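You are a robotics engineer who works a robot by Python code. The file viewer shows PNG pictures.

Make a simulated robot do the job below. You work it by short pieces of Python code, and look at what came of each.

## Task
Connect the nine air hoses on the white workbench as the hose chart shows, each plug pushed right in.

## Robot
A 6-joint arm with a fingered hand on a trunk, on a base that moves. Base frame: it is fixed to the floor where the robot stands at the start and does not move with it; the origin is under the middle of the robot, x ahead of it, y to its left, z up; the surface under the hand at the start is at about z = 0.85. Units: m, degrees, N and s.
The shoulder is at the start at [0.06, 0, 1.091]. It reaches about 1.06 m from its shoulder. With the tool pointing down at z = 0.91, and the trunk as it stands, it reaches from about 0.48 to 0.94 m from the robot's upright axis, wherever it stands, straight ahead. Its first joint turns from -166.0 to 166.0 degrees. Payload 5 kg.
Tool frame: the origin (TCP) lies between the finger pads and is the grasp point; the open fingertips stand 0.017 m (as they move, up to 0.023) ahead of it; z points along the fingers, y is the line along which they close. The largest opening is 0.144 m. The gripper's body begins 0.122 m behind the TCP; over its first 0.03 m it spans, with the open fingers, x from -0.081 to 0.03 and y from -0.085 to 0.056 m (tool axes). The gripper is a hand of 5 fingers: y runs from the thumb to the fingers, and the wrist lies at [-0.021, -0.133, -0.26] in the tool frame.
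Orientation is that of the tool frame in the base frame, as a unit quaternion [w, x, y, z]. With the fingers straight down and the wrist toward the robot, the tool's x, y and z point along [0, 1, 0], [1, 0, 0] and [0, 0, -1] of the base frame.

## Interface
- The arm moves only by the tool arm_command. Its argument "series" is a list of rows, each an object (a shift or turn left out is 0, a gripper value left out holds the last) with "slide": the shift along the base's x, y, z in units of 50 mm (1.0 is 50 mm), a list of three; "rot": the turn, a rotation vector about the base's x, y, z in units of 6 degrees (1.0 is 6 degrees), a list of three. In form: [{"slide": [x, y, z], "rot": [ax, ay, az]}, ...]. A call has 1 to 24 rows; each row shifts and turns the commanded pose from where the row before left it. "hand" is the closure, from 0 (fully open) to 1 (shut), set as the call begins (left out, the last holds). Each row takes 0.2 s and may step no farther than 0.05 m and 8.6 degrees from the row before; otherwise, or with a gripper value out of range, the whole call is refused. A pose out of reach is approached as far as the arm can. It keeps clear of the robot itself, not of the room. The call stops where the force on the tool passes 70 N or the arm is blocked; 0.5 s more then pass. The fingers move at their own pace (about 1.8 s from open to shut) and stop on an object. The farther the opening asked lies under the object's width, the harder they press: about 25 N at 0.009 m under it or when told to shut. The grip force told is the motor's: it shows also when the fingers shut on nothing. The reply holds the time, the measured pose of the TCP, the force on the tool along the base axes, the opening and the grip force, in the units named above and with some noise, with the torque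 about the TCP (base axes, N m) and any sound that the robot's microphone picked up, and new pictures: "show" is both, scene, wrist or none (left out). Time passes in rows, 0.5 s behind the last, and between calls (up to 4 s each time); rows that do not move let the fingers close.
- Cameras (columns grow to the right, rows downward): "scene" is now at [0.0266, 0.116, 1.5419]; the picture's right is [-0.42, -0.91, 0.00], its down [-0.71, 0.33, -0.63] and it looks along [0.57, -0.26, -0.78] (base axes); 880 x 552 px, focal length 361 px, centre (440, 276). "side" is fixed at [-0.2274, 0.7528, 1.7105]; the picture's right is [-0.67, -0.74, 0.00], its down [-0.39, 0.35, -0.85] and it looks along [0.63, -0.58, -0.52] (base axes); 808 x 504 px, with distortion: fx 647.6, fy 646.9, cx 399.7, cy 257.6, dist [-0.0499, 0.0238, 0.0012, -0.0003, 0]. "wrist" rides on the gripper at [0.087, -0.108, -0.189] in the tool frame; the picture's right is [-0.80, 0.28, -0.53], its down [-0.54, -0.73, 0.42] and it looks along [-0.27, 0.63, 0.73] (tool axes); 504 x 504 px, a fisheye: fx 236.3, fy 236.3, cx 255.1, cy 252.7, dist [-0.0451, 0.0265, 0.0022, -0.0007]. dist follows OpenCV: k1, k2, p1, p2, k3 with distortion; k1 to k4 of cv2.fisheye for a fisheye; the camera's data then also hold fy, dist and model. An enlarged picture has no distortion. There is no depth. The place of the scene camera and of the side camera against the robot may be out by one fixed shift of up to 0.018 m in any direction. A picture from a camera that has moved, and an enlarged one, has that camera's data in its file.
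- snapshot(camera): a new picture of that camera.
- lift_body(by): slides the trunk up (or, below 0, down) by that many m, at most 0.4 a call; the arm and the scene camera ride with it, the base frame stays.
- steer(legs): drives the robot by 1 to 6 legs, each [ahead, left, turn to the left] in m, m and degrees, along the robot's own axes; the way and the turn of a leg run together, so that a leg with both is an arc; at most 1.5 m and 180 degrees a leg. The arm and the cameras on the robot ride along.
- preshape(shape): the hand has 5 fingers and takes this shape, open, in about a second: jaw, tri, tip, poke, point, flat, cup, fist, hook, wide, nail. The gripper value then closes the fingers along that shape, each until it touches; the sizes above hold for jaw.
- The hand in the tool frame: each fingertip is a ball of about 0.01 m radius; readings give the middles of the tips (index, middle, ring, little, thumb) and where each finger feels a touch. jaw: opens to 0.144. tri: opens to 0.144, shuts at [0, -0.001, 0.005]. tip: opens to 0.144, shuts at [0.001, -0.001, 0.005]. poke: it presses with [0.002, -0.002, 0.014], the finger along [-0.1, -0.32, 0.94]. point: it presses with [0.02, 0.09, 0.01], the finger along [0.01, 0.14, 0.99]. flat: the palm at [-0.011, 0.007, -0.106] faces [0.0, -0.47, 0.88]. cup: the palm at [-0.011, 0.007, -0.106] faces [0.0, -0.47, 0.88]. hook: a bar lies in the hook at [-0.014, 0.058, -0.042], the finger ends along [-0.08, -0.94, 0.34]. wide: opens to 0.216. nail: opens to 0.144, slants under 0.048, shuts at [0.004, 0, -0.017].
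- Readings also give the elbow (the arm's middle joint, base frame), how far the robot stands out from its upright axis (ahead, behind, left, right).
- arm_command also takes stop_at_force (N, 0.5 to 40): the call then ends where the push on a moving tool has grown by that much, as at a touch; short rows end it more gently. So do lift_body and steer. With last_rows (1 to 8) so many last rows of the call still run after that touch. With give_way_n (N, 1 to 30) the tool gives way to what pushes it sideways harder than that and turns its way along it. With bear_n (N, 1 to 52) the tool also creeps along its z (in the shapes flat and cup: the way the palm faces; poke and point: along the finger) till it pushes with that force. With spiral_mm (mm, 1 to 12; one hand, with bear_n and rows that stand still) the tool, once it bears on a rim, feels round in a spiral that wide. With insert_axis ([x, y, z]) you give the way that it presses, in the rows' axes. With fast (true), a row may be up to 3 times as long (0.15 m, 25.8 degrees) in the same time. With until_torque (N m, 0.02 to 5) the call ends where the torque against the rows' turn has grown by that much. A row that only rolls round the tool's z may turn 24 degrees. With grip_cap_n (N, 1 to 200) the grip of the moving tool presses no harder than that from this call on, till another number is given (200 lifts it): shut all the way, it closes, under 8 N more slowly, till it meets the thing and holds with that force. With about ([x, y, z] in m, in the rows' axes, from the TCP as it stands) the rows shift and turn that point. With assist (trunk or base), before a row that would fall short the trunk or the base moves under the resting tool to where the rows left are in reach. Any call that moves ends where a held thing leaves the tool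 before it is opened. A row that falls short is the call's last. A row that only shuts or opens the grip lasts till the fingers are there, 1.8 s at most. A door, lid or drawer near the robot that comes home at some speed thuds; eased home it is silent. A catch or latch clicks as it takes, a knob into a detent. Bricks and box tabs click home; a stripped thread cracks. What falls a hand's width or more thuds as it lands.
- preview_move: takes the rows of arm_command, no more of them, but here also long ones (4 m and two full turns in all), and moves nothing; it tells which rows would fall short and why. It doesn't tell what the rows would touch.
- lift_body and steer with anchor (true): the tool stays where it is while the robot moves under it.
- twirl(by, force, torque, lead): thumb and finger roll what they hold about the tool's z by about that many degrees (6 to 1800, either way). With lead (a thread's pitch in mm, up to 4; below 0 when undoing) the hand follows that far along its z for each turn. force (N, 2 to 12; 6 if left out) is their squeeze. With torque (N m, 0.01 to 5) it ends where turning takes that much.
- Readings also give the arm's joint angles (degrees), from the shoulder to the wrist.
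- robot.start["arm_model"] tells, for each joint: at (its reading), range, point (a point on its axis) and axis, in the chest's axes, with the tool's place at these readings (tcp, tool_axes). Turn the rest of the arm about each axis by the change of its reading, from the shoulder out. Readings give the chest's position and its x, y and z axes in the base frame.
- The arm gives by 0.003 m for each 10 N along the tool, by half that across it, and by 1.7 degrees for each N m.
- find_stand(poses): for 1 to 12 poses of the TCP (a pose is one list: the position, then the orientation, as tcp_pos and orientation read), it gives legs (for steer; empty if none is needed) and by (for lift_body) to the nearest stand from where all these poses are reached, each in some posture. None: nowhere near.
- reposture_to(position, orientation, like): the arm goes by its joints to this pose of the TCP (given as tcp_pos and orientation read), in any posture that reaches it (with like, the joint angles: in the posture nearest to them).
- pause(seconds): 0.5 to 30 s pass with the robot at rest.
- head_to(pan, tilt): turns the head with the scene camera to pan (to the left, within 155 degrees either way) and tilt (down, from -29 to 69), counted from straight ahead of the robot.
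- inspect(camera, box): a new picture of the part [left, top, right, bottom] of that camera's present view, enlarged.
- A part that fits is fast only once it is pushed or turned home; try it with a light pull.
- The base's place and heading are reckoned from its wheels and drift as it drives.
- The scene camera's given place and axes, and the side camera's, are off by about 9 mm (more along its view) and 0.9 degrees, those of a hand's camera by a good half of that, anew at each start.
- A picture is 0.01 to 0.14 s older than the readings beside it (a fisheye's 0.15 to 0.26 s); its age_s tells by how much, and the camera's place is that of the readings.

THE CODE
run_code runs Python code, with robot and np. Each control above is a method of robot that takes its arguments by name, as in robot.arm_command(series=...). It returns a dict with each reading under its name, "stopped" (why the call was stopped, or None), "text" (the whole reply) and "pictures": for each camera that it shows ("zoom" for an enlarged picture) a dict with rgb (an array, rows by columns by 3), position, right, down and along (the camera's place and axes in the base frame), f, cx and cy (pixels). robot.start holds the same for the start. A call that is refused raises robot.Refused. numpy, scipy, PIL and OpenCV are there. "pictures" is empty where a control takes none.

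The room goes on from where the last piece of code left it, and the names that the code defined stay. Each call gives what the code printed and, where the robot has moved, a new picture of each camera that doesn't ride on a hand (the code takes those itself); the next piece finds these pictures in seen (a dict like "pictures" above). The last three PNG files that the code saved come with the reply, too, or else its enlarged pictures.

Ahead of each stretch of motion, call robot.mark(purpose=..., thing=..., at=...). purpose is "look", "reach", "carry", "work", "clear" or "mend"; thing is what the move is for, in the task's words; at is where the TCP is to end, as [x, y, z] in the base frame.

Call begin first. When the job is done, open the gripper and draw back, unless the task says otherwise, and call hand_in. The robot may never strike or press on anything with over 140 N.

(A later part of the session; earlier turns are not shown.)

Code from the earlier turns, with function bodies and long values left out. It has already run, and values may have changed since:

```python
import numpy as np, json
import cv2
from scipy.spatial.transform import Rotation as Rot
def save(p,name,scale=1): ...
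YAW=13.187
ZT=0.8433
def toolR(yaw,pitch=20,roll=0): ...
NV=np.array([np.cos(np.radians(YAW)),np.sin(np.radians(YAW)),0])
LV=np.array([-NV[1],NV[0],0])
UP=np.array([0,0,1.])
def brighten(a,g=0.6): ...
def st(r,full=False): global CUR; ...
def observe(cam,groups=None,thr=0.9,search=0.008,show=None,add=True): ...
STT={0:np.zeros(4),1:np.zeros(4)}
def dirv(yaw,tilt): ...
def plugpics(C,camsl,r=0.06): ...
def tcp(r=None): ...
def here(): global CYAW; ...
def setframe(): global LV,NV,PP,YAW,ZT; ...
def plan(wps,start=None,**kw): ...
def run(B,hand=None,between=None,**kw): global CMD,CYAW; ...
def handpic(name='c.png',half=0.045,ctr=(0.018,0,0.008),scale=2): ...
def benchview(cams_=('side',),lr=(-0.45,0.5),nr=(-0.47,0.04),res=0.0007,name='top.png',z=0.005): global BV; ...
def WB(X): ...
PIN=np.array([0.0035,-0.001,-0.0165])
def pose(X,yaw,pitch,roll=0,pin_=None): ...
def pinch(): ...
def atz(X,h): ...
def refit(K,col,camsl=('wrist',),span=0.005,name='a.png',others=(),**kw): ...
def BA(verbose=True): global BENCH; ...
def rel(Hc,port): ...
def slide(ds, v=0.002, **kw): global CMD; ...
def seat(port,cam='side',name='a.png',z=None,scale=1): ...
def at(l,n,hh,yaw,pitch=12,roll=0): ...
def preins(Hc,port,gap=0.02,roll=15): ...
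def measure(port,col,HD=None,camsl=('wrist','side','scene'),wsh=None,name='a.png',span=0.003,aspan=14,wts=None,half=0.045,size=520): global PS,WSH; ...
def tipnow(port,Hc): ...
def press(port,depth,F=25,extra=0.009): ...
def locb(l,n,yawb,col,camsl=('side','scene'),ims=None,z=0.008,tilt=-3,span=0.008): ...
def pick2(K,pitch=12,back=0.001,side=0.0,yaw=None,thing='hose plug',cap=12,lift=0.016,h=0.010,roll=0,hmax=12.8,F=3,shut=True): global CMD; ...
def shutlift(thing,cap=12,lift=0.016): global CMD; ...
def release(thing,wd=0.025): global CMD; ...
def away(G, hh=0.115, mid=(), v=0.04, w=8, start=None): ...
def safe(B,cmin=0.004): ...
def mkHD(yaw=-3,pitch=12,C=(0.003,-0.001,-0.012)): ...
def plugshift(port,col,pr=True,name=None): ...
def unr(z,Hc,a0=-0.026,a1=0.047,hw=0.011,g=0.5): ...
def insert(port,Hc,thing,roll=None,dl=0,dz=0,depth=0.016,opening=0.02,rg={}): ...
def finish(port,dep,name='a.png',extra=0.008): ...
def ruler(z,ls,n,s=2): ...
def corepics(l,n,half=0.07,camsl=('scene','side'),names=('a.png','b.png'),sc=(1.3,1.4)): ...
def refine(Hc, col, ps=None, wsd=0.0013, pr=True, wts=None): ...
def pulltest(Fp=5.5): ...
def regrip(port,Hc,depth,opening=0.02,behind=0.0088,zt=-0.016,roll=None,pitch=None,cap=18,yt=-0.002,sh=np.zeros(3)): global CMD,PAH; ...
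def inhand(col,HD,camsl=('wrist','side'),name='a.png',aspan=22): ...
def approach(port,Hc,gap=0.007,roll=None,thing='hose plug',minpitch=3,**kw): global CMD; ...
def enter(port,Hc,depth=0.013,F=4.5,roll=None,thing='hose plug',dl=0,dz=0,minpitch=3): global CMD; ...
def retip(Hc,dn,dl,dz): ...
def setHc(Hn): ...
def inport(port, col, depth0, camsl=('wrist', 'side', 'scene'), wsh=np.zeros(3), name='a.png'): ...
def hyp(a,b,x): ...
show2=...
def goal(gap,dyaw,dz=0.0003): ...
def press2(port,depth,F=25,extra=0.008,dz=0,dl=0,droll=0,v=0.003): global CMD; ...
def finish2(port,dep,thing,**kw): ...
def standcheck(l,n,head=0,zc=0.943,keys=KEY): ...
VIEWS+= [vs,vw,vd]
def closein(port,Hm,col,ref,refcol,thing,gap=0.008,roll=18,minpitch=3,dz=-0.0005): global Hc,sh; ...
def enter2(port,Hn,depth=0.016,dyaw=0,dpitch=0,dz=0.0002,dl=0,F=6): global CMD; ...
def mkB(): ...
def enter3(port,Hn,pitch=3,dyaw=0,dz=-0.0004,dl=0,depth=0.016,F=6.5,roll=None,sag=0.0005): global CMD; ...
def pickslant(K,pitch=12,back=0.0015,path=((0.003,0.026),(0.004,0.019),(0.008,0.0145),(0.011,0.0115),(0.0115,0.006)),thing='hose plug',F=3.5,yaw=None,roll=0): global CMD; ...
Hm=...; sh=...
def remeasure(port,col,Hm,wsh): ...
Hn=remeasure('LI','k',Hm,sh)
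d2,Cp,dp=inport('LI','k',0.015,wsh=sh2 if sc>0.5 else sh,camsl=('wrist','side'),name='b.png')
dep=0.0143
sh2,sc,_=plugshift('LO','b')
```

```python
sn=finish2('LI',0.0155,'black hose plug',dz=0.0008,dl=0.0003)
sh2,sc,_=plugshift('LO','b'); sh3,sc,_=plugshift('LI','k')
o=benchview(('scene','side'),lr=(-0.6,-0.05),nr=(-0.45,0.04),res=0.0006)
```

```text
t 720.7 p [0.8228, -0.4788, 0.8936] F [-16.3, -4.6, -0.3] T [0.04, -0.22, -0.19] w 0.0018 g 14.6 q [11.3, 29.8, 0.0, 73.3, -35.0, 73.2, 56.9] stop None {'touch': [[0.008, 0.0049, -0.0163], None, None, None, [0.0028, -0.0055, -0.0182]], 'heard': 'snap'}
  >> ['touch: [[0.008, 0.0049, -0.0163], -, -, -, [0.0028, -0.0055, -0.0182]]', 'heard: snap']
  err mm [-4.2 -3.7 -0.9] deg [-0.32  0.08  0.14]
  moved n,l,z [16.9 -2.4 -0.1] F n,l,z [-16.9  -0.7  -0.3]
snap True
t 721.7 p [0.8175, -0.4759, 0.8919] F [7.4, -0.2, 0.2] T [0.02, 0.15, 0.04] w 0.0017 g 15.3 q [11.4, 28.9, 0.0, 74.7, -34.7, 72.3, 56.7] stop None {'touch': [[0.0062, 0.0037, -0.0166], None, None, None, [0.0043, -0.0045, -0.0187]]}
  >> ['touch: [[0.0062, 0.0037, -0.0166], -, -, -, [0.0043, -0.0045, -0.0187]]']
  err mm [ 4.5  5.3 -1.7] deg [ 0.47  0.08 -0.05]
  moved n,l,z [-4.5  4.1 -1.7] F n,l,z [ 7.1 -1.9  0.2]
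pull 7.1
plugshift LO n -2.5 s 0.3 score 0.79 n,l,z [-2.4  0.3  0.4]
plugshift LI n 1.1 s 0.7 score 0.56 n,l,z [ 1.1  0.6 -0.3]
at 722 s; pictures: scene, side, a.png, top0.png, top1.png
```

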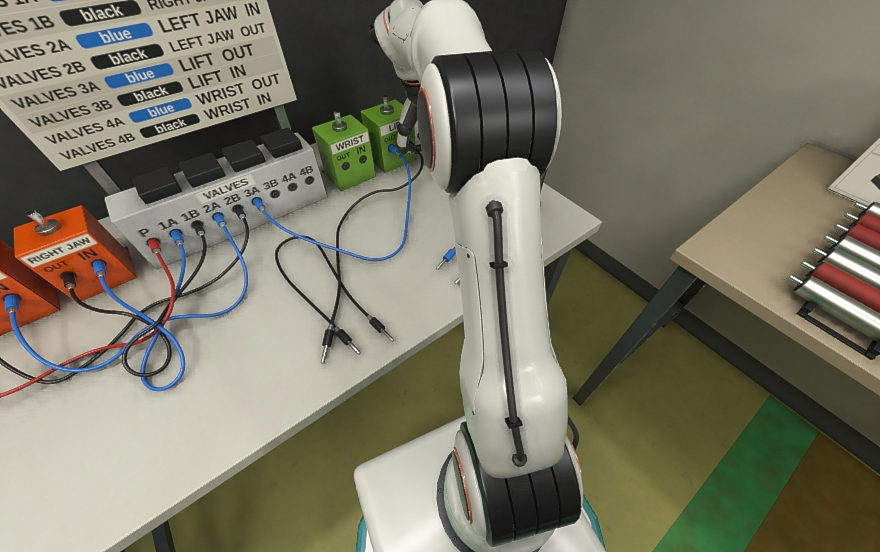

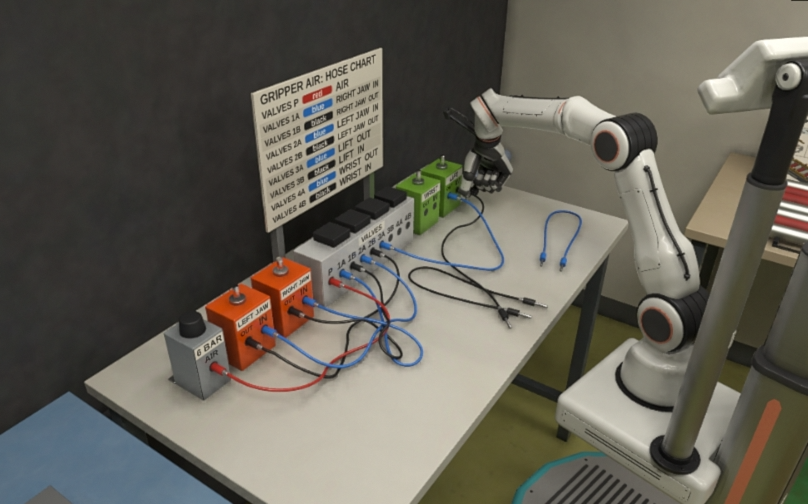

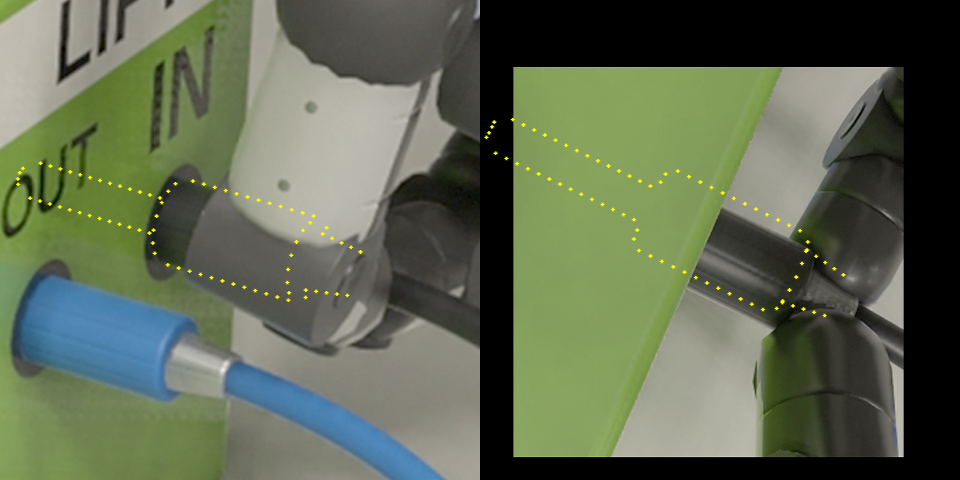

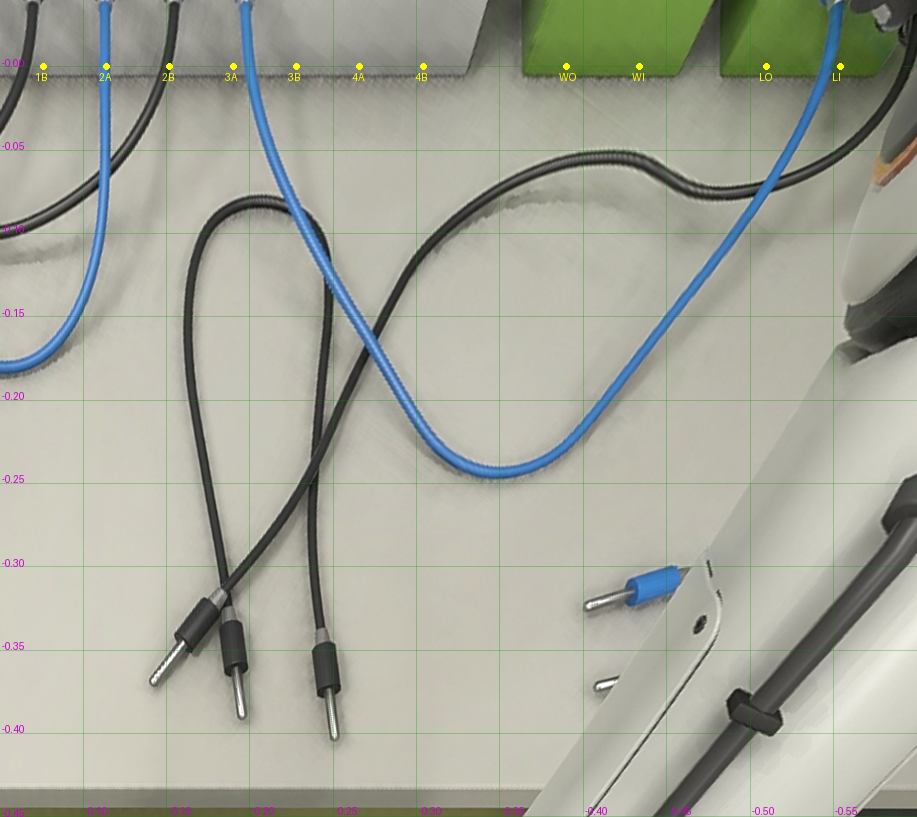

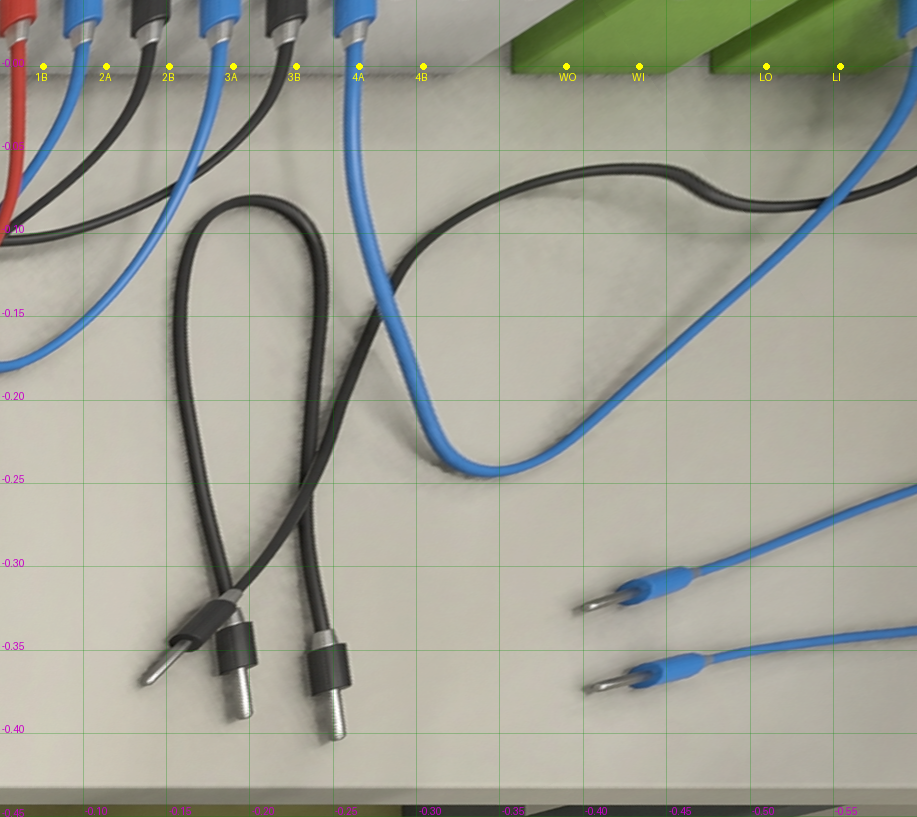

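```python
ims=[]
K3a=locb(-0.168,-0.335,142,'k',camsl=('side','scene'),ims=ims,z=0.008,tilt=-4,span=0.005)
K4a=locb(-0.19,-0.348,186,'k',camsl=('side','scene'),ims=ims,z=0.007,tilt=-2,span=0.005)
K4b=locb(-0.245,-0.362,186,'k',camsl=('side','scene'),ims=ims,z=0.007,tilt=-2,span=0.005)
save(np.hstack(ims),'b.png',1)
corepics(-0.19,-0.335,0.06,('scene','side'),('a.png','c.png'))
```

```text
loc [ 0.4363 -0.1764  0.8583] yaw 153.2 tilt -8.2 score 0.50 bench [-0.1679 -0.3369  0.0075]
loc [ 0.4289 -0.2008  0.8567] yaw 199.5 tilt 1.3 score 0.49 bench [-0.1899 -0.3498  0.0059]
loc [ 0.4294 -0.2578  0.8567] yaw 200.0 tilt 1.5 score 0.52 bench [-0.2455 -0.3627  0.006 ]
at 722 s; pictures: b.png, a.png, c.png
```

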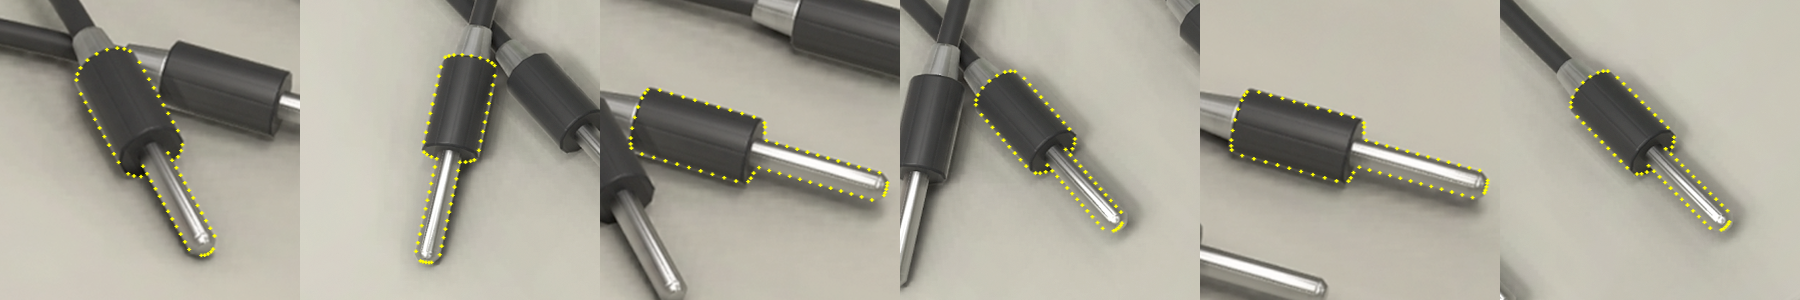

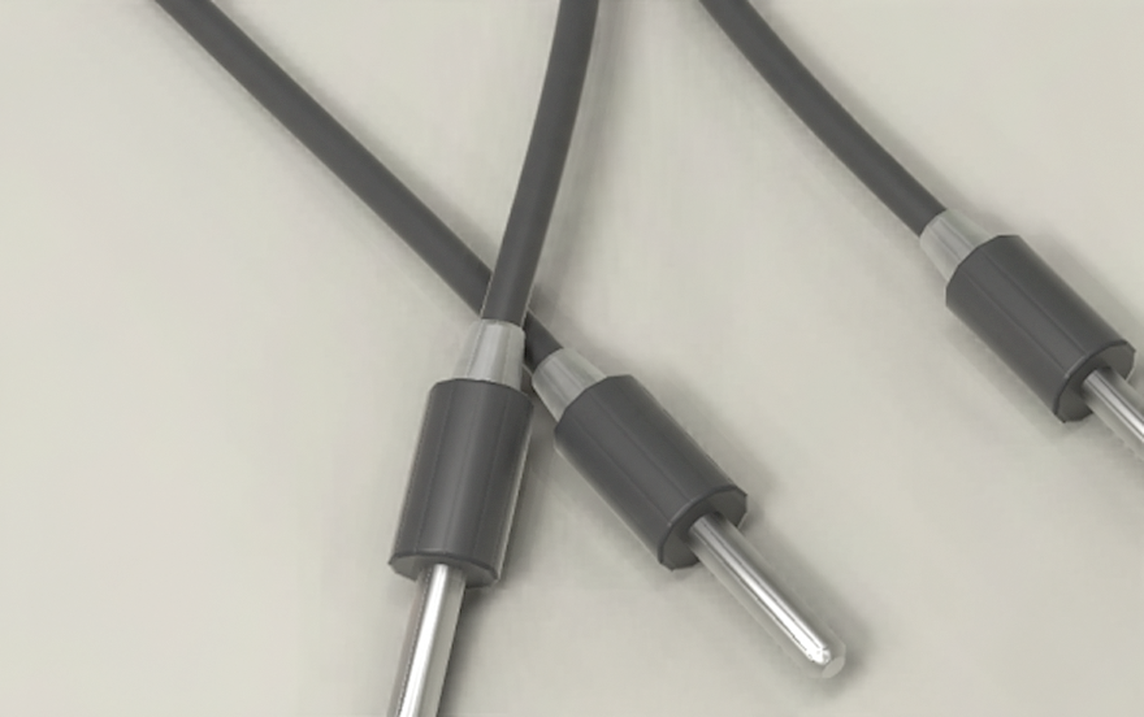

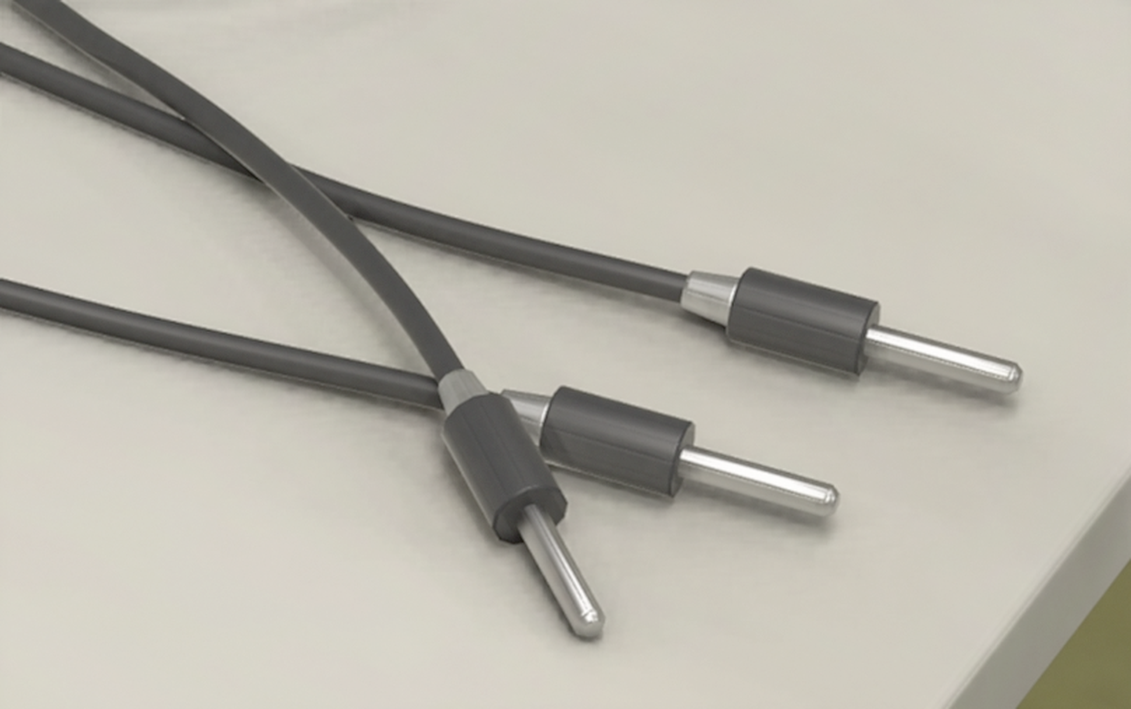

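```python
HD=mkHD(-3,10,C=(0.006,-0.0012,-0.011))
KEY={'sweep':at(-0.158,-0.344,0.01,YAW+107,13,0),'k3a':at(-0.157,-0.322,0.01,YAW+112,13,0),'b4B':at(-0.449,-0.375,0.01,116,13,0),'k4a':at(-0.19,-0.35,0.01,199,13,0),'k4turn':at(-0.15,-0.3,0.1,103,15,12),
 '3B':preins(HD,'3B',-0.016,18),'4B':preins(HD,'4B',-0.016,18),'WO':preins(HD,'WO',-0.016,15),'WI':preins(HD,'WI',-0.016,18),'WIp3':preins(mkHD(-3,3),'WI',-0.016,18),'nearbox':at(-0.45,-0.045,0.01,-5,15,0),'nearbox2':at(-0.5,-0.12,0.01,-50,15,0)}
print(WB(np.r_[CUR['chest position']]))
for l,n in [(-0.235,-0.78),(-0.235,-0.80),(-0.235,-0.82),(-0.28,-0.80),(-0.30,-0.82),(-0.2,-0.80)]:
    o=standcheck(l,n,keys=KEY);print((l,n),' '.join('%s:%.2f/%.0f%s'%(k,v[0],v[1],'!' if v[2]>1e-3 else '') for k,v in o.items()))
def pq(G):
    p=G[:3];q=Rot.from_matrix(toolR(*G[3:])).as_quat();return np.r_[p,q[3],q[:3]].round(5).tolist()
print(robot.find_stand(poses=[pq(KEY[k]) for k in ['sweep','k3a','b4B','k4a','3B','4B','WO','WIp3']]))
```

```text
[-0.2383 -0.7224  0.092 ]
(-0.235, -0.78) sweep:0.33/3 k3a:0.37/8 b4B:0.43/20 k4a:0.53/31 k4turn:0.40/22 3B:0.69/66 4B:0.69/67 WO:0.70/66 WI:0.71/63 WIp3:0.74/51 nearbox:0.70/71 nearbox2:0.75/41
(-0.235, -0.8) sweep:0.35/6 k3a:0.39/11 b4B:0.45/22 k4a:0.55/31 k4turn:0.42/25 3B:0.71/59 4B:0.71/61 WO:0.72/60 WI:0.73/56 WIp3:0.76/42 nearbox:0.72/67 nearbox2:0.77/37
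(-0.235, -0.82) sweep:0.37/9 k3a:0.41/14 b4B:0.46/24 k4a:0.57/32 k4turn:0.44/28 3B:0.73/52 4B:0.73/54 WO:0.74/53 WI:0.75/49 WIp3:0.78/29 nearbox:0.74/61 nearbox2:0.79/30
(-0.28, -0.8) sweep:0.35/6 k3a:0.39/10 b4B:0.42/16 k4a:0.54/36 k4turn:0.42/26 3B:0.72/57 4B:0.71/60 WO:0.71/61 WI:0.72/59 WIp3:0.75/45 nearbox:0.71/68 nearbox2:0.76/35
(-0.3, -0.82) sweep:0.37/9 k3a:0.41/14 b4B:0.42/17 k4a:0.56/39 k4turn:0.44/29 3B:0.74/48 4B:0.73/52 WO:0.73/54 WI:0.74/52 WIp3:0.77/36 nearbox:0.73/61 nearbox2:0.78/28
(-0.2, -0.8) sweep:0.36/6 k3a:0.39/11 b4B:0.47/27 k4a:0.55/27 k4turn:0.42/25 3B:0.71/60 4B:0.71/60 WO:0.72/58 WI:0.73/53 WIp3:0.77/38 nearbox:0.72/66 nearbox2:0.78/37
{'stopped': None, 'text': 'legs: [[0.15, 0.3, 0.0]]\nby: 0.0', 'legs': [[0.15, 0.3, 0.0]], 'by': 0.0, 'pictures': {}}
at 722 s; pictures: scene, side
```

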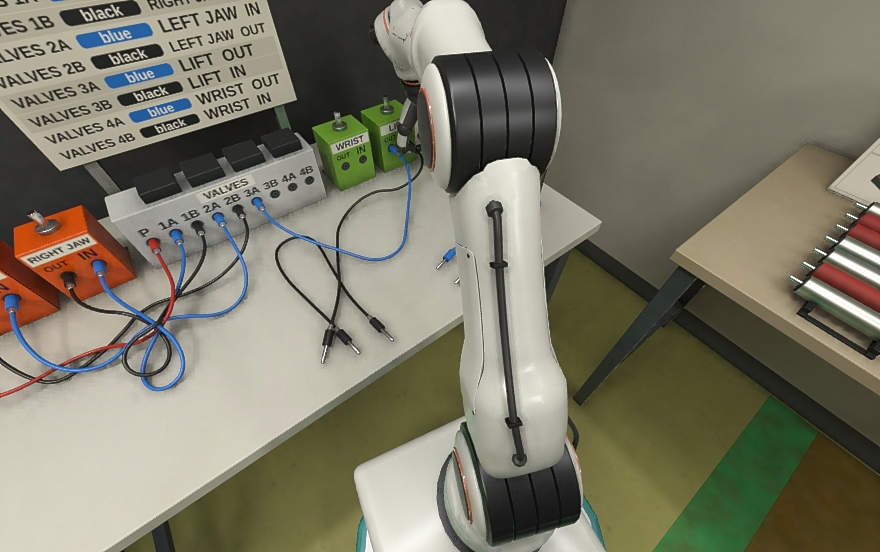

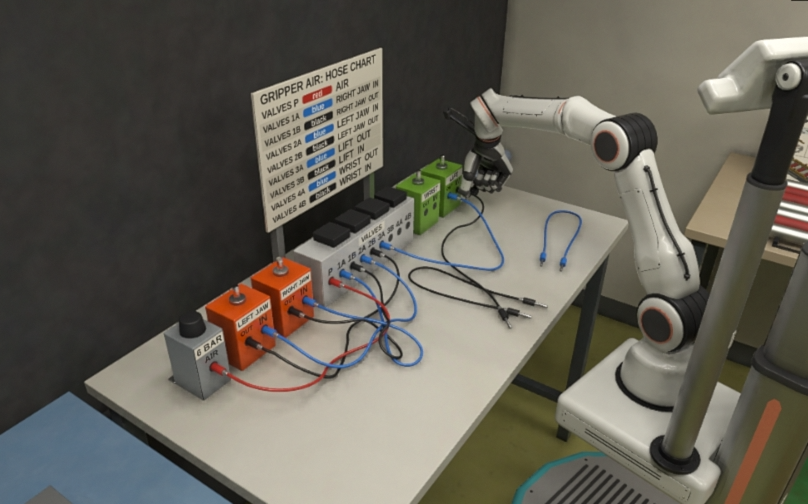

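```python
G=at(-0.30,-0.10,0.175,75,12,8)
def mkB():
    m=here();return plan([m+np.r_[-0.005*NV+0.016*UP,0,0,0],m+np.r_[-0.025*NV+0.048*UP+0.006*LV,4,0,0],at(-0.47,-0.10,0.15,38,12,14),G],v=0.04,w=8,start=m)
B=mkB()
if safe(B):
    release('black hose plug in LIFT IN',0.028)
    B=mkB();robot.mark(purpose='reach',thing='black hose plug for 3B',at=at(-0.158,-0.344,0.04,120,13,0)[:3].tolist());r=run(B)
    r=st(robot.steer(legs=[[-0.092,0.0,0]]));CMD=None
    print([l for l in r['text'].split('\n') if l.startswith('robot x')])
    STT[3]=STT[2].copy();STAND=3;setframe()
    vw=observe('wrist',search=0.012,show='a.png',add=False);vs=observe('scene',search=0.012,add=False)
    seat('LI',name='b.png',scale=0.6)
```

```text
rows 10 end q [ -4.  -1.   0.  99. -17.  59.   9.] err 0.0000 margins [152.  83.  48. 129.  89. 115.] j6min 59 maxstep 7.0 wrist n max -0.106
  clearance to boxes [('thenar', 24), ('thTip', 25), ('thIP', 26)] to bench [('ixDIP', 39), ('ixTip', 41)]
PREVIEW: every row is in reach
t 723.9 p [0.8179, -0.4756, 0.8919] F [-0.5, -0.4, 0.1] T [-0.01, 0.0, 0.0] w 0.0289 g 0.0 q [11.3, 29.1, 0.0, 74.4, -34.8, 72.5, 56.8] stop None {}
  tips [0.0033, 0.0257, -0.0165] [0.0029, -0.0255, -0.0178] []
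t 726.5 p [0.6933, -0.2486, 1.0115] F [1.2, -0.2, -0.3] T [0.01, 0.02, 0.02] w 0.0289 g 0.1 q [-4.5, -1.0, 0.0, 99.0, -16.9, 59.6, 9.0] stop None {}
  err mm [-2.9  0.5  2.6] deg [-0.07 -0.34  0.04]
t 727.9 p [0.6017, -0.248, 1.0114] F [-0.9, 0.5, 0.2] T [-0.01, -0.02, 0.0] w 0.0289 g 0.1 q [-4.4, -0.9, 0.0, 99.0, -16.8, 59.6, 9.0] stop None {}
['robot x, y, heading: [-0.0152, -0.3341, 0.5]']
wrist 3B(-0.1,-1.0) 4A(-0.3,-1.0) 4B(-0.5,-1.0) WO(-0.7,-0.9)
scene 3B(0.3,-0.1) 4A(0.3,-0.0)
at 728 s; pictures: scene, side, a.png, b.png
```

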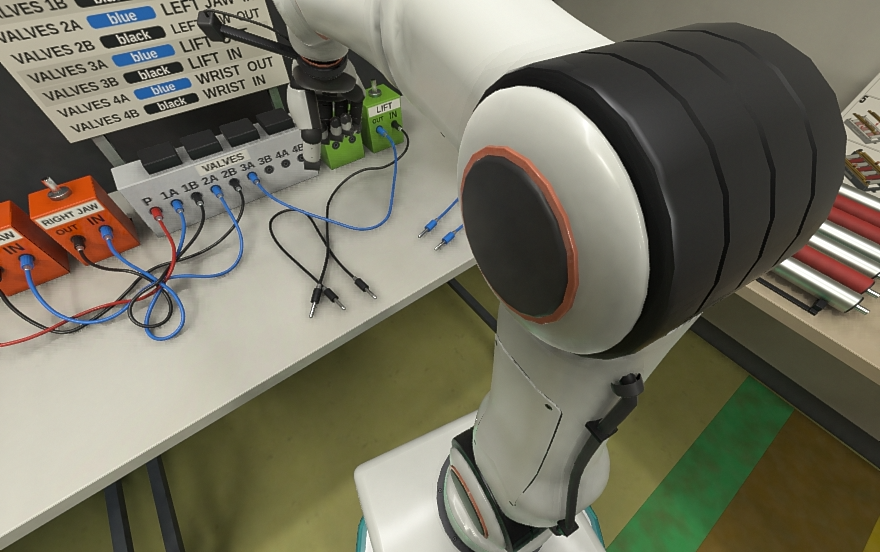

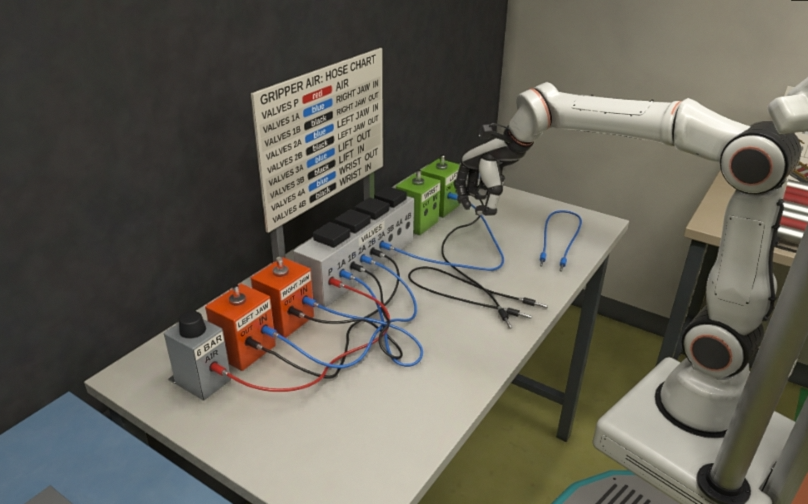

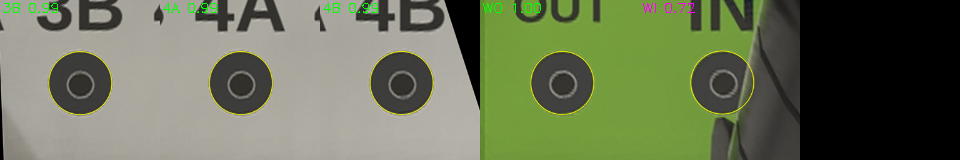

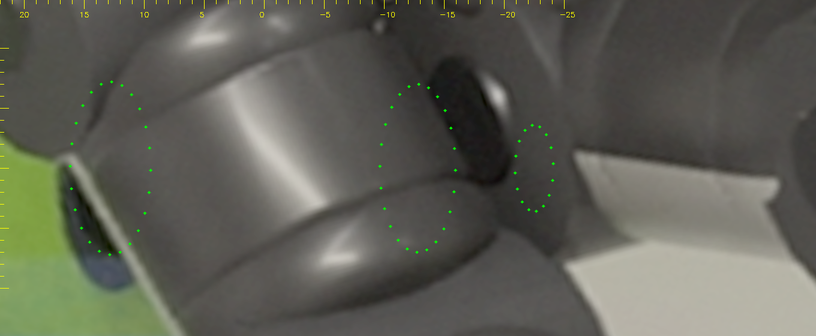

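```python
VIEWS+=[vw,vs];BA()
K3a=locb(-0.168,-0.337,140,'k',camsl=('side','scene'),z=0.008,tilt=-7,span=0.004)
K4a=locb(-0.19,-0.350,186,'k',camsl=('side','scene'),z=0.007,tilt=0,span=0.004)
def plugsph(K):
    C,yw,tl=K;d=dirv(yw,tl);return [(C+a*d,0.00725) for a in np.linspace(-0.009,0.009,5)]+[(C+a*d,0.0031) for a in np.linspace(0.014,0.04,8)]+[(C+a*d,0.0045) for a in(-0.016,-0.021)]
def fingersph(G):
    R=toolR(*G[3:]);ti=np.array(CUR['fingertips'][0]);tt=np.array(CUR['fingertips'][4]);ip=tt+[-0.003,-0.030,-0.004];dip=ti+[0,0.026,-0.009]
    return dict(th=[(G[:3]+R@(tt+(ip-tt)*s),0.0118+0.003*s) for s in np.linspace(0,1,5)],ix=[(G[:3]+R@(ti+(dip-ti)*s),0.0103+0.001*s) for s in np.linspace(0,1,5)])
def gaps(G,Ks):
    F=fingersph(G);return {f+str(i):round(1000*min(np.linalg.norm(a-b)-ra-rb for a,ra in F[f] for b,rb in plugsph(K)),1) for f in F for i,K in enumerate(Ks)}
def bythumb(T,yaw,h=0.0105,pitch=13):
    G=pose(atz(T,h),yaw,pitch,0);t=G[:3]+toolR(*G[3:])@np.array(CUR['fingertips'][4]);G[:2]+=(T-t)[:2];return G
C,yw,_=K3a
for al,lat,hy in[(0.026,0.0185,107),(0.028,0.0185,110),(0.030,0.0185,113),(0.024,0.019,105)]:
    G=bythumb(C+al*dirv(yw,0)+lat*dirv(yw+90,0),YAW+hy);print(al,lat,hy,gaps(G,[K3a,K4a]),WB(G[:3]+toolR(*G[3:])@PIN).round(4))
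```

```text
cost 71.9 n 1013 P [0.7237 0.0654 0.9091] sd [0.0006 0.0006 0.0006] yaw 13.53 ZT 0.8511
  scene [0.0085 0.0076 0.0038] [-0.21 -0.09 -0.6 ] sd [0.0013 0.0018 0.0013]
  side [-0.0012  0.0096  0.0087] [-0.47  0.77 -0.35] sd [0.0022 0.0022 0.0022]
  wrist [-0.0044 -0.0004 -0.008 ] [-0.09  0.15 -0.23] sd [0.0006 0.0006 0.0007]
  stands {0: [-0.0001, -0.0004, -0.0001, -0.0001], 1: [0.0, 0.0, 0.0, 0.0], 2: [0.0006, -0.0035, 0.0001, -0.0046], 3: [0.0015, -0.0032, -0.0002, -0.0051]} last e [([0.3, -0.3, 0.6], [-0.04, -0.15, 0.04]), ([0.2, 0.2, -0.2], [0.01, 0.03, 0.04]), ([-0.1, -0.0, 0.0], [0.01, -0.01, -0.0])]
loc [ 0.4351 -0.1761  0.859 ] yaw 153.1 tilt -8.4 score 0.52 bench [-0.1673 -0.3371  0.008 ]
loc [ 0.4277 -0.2004  0.8576] yaw 200.8 tilt 0.1 score 0.53 bench [-0.1892 -0.35    0.0065]
0.026 0.0185 107 {'th0': np.float64(5.0), 'th1': np.float64(2.5), 'ix0': np.float64(7.6), 'ix1': np.float64(24.1)} [-0.1565 -0.3457  0.0105]
0.028 0.0185 110 {'th0': np.float64(5.2), 'th1': np.float64(2.7), 'ix0': np.float64(9.0), 'ix1': np.float64(27.4)} [-0.154  -0.3477  0.0105]
0.03 0.0185 113 {'th0': np.float64(5.3), 'th1': np.float64(2.9), 'ix0': np.float64(10.4), 'ix1': np.float64(30.8)} [-0.1516 -0.3497  0.0105]
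0.024 0.019 105 {'th0': np.float64(5.5), 'th1': np.float64(1.6), 'ix0': np.float64(6.1), 'ix1': np.float64(21.3)} [-0.159  -0.3442  0.0105]
at 728 s; pictures: 2271_zoom.png, 2273_zoom.png, 2275_zoom.png
```

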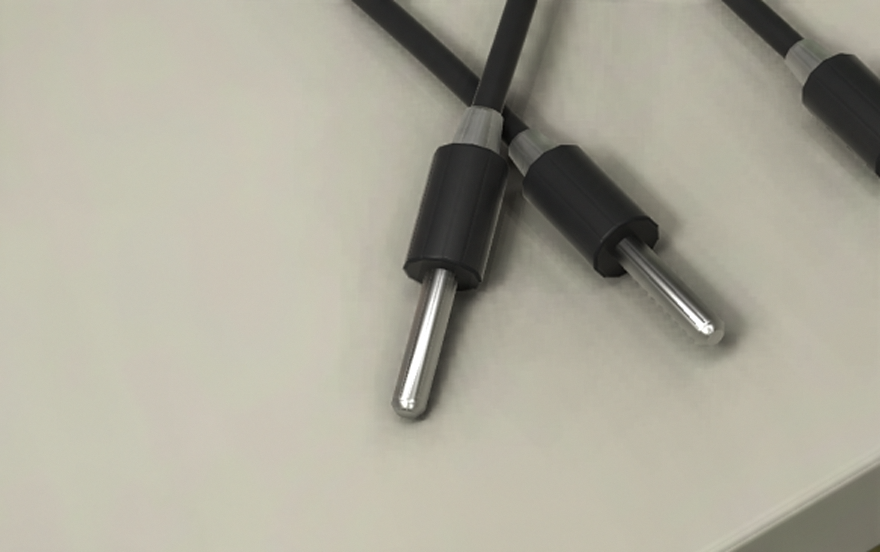

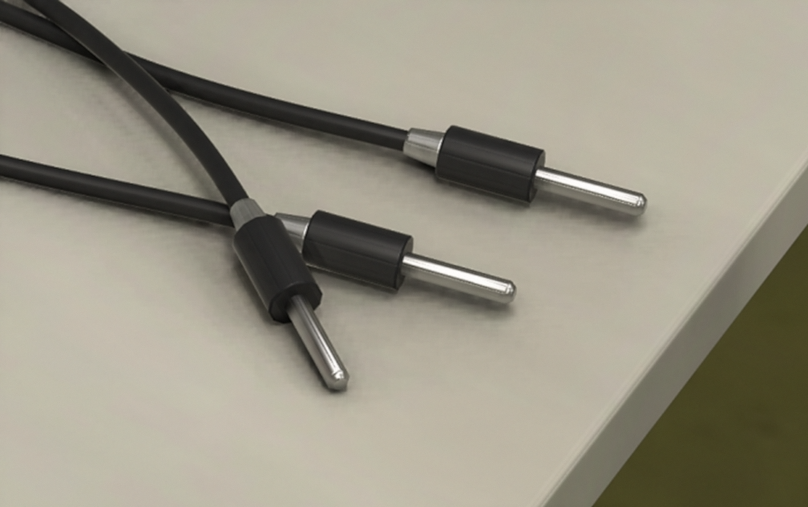

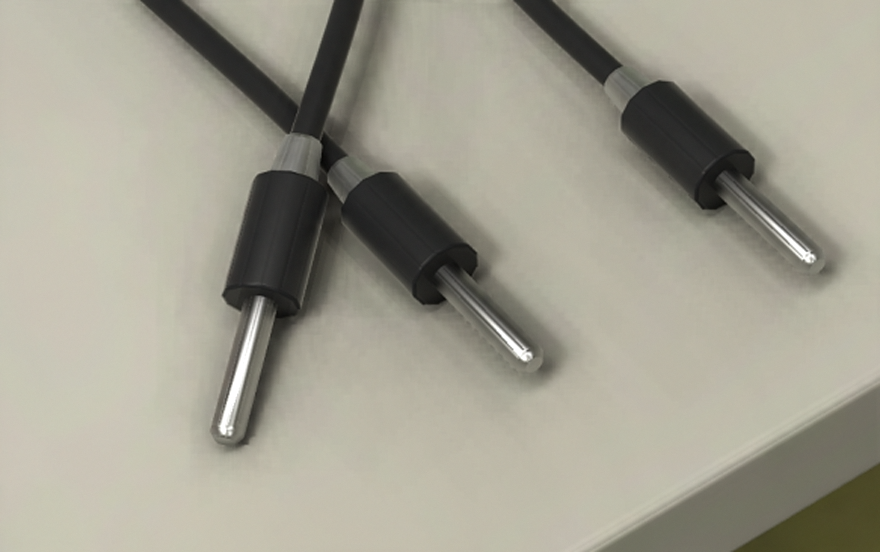

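```python
T0=C+0.026*dirv(yw,0)+0.0175*dirv(yw+90,0)
G0=bythumb(T0,YAW+109);print(gaps(G0,[K3a,K4a]))
G=G0+[0,0,0.028,0,0,0]
B=plan([at(-0.23,-0.27,0.13,100,13,4),G+[0,0,0.02,-1,0,0],G],v=0.04,w=8)
if safe(np.vstack([B,G0+[0,0,-0.004,0,0,0]])):
    r=run(B)
    Ka=refit(K3a,'k',camsl=('wrist',),span=0.004,name='a.png')
    Kb=refit(K4a,'k',camsl=('wrist',),span=0.004,name='c.png')
    seat('LI',name='b.png',scale=0.6)
```

```text
{'th0': np.float64(4.1), 'th1': np.float64(2.0), 'ix0': np.float64(9.5), 'ix1': np.float64(26.5)}
rows 9 end q [ -5. -14.   0. 139.  39.  40. -70.] err 0.0000 margins [159.  65.   8. 125. 104. 102.] j6min 40 maxstep 12.0 wrist n max -0.312
  clearance to boxes [('ixPIP', 146), ('ixDIP', 149), ('mid', 164)] to bench [('thIP', -4), ('thTip', -4)]
PREVIEW: every row is in reach
t 729.8 p [0.4221, -0.1667, 0.8723] F [0.1, -0.1, 0.1] T [-0.04, 0.0, 0.02] w 0.0288 g 0.1 q [-5.1, -16.8, 0.0, 136.9, 32.5, 44.6, -64.3] stop None {}
  err mm [-2.8 -1.5 -0.4] deg [ 0.11 -0.21  0.06]
refit [ 0.4333 -0.1786  0.859 ] 152.4 -10.3 score 0.42 moved mm [-1.8 -2.5  0. ] bench [-0.1693 -0.3394  0.008 ]
refit [ 0.4268 -0.2031  0.8576] 210.9 4.0 score 0.24 moved mm [-0.9 -2.7  0. ] bench [-0.1916 -0.3515  0.0065]
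at 730 s; pictures: scene, side, a.png, c.png, b.png
```

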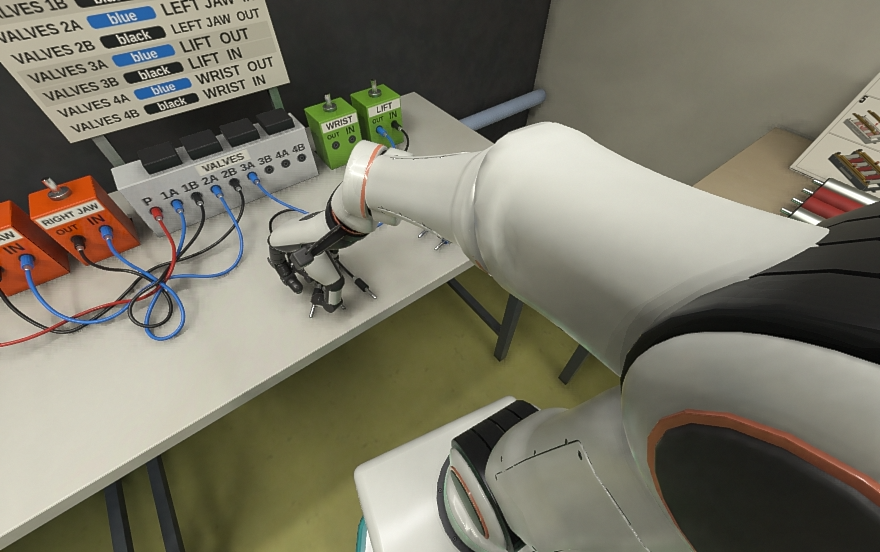

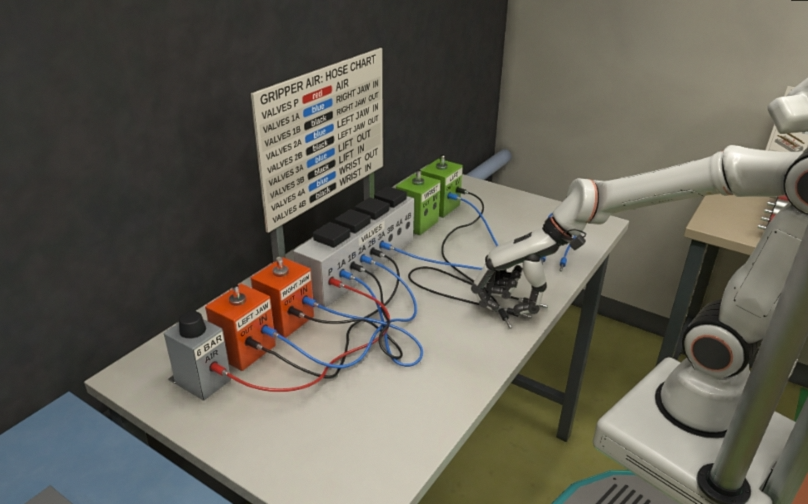

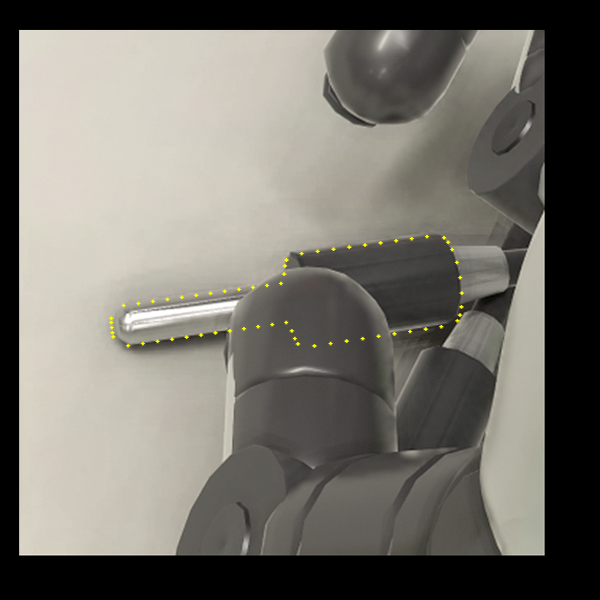

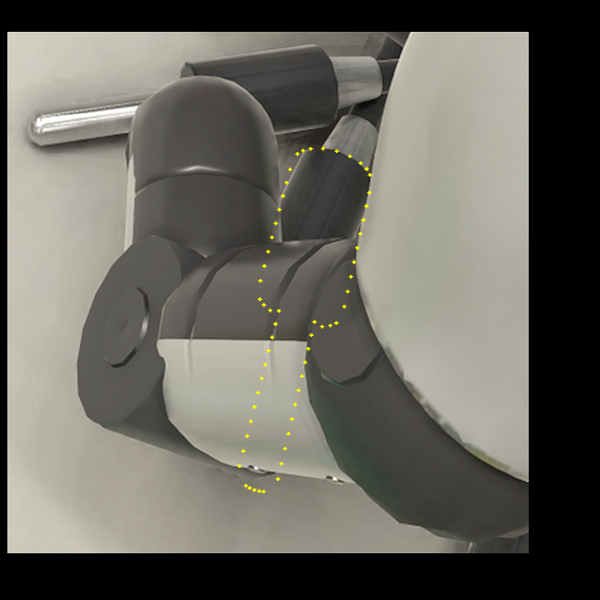

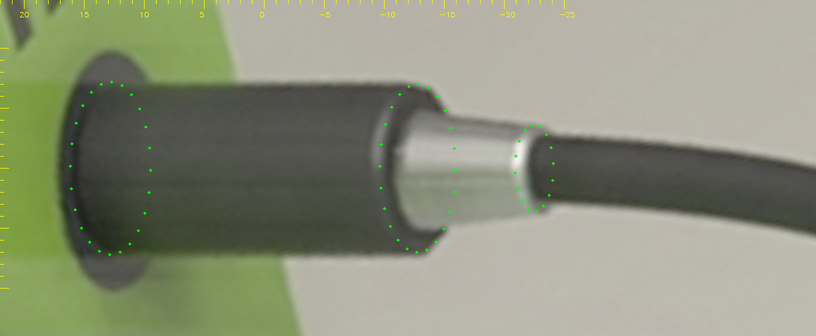

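```python
dW=np.array([-0.0014,-0.0024,0]);G0=bythumb(T0+dW,YAW+109);CMD=None
r=run(plan([G0+[0,0,0.01,0,0,0],G0+[0,0,0.002,0,0,0],G0+[0,0,-0.004,0,0,0]],v=0.004,w=2.5,ease=False),stop_at_force=2.2);CMD=None
p,R=tcp();hs=[round(float((p+R@f)[2]-ZT)*1000,1) for f in (CUR['fingertips'][0],CUR['fingertips'][4])];print(hs)
if np.mean(hs)<13:
    m=here();d1=0.016*dirv(YAW+46,0);d2=d1+0.016*dirv(YAW+32,0)
    B=plan([m+np.r_[d1*0.25+[0,0,0.0007],0,0,0],m+np.r_[d1+[0,0,0.0008],0,0,0],m+np.r_[d2+[0,0,0.0008],0,0,0]],v=0.005,ease=False)
    r=run(B,stop_at_force=4);CMD=None
z=handpic(None,half=0.055,ctr=(0.0,0.0,-0.012));ps=[z]+plugpics(pinch(),('side','scene'),0.05)
save(np.hstack([cv2.resize(brighten(q['rgb'],0.75),(int(q['rgb'].shape[1]*440/q['rgb'].shape[0]),440)) for q in ps]),'a.png')
```

```text
t 732.2 p [0.4268, -0.1684, 0.8447] F [-0.1, -0.8, 0.0] T [0.01, -0.01, -0.01] w 0.0288 g 0.1 q [-4.4, -13.7, 0.0, 138.7, 39.2, 41.1, -70.5] stop stopped in row 8: the force on the tool changed by as much as was asked; the commanded pose now lies on the row's line, as far along as the tool got {}
[10.6, 11.5]
t 734.6 p [0.4458, -0.1427, 0.8449] F [-0.7, -0.5, 1.7] T [0.04, -0.01, 0.01] w 0.0287 g 0.1 q [-8.5, -9.9, 0.0, 135.3, 39.7, 37.8, -66.3] stop None {'touch': [[-0.0036, 0.018, -0.0075], None, None, None, [-0.0014, -0.0161, -0.0086]]}
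  >> ['touch: [[-0.0036, 0.018, -0.0075], -, -, -, [-0.0014, -0.0161, -0.0086]]']
  err mm [-0.3  0.5 -0.6] deg [0.01 0.1  0.05]
at 735 s; pictures: scene, side, a.png
```

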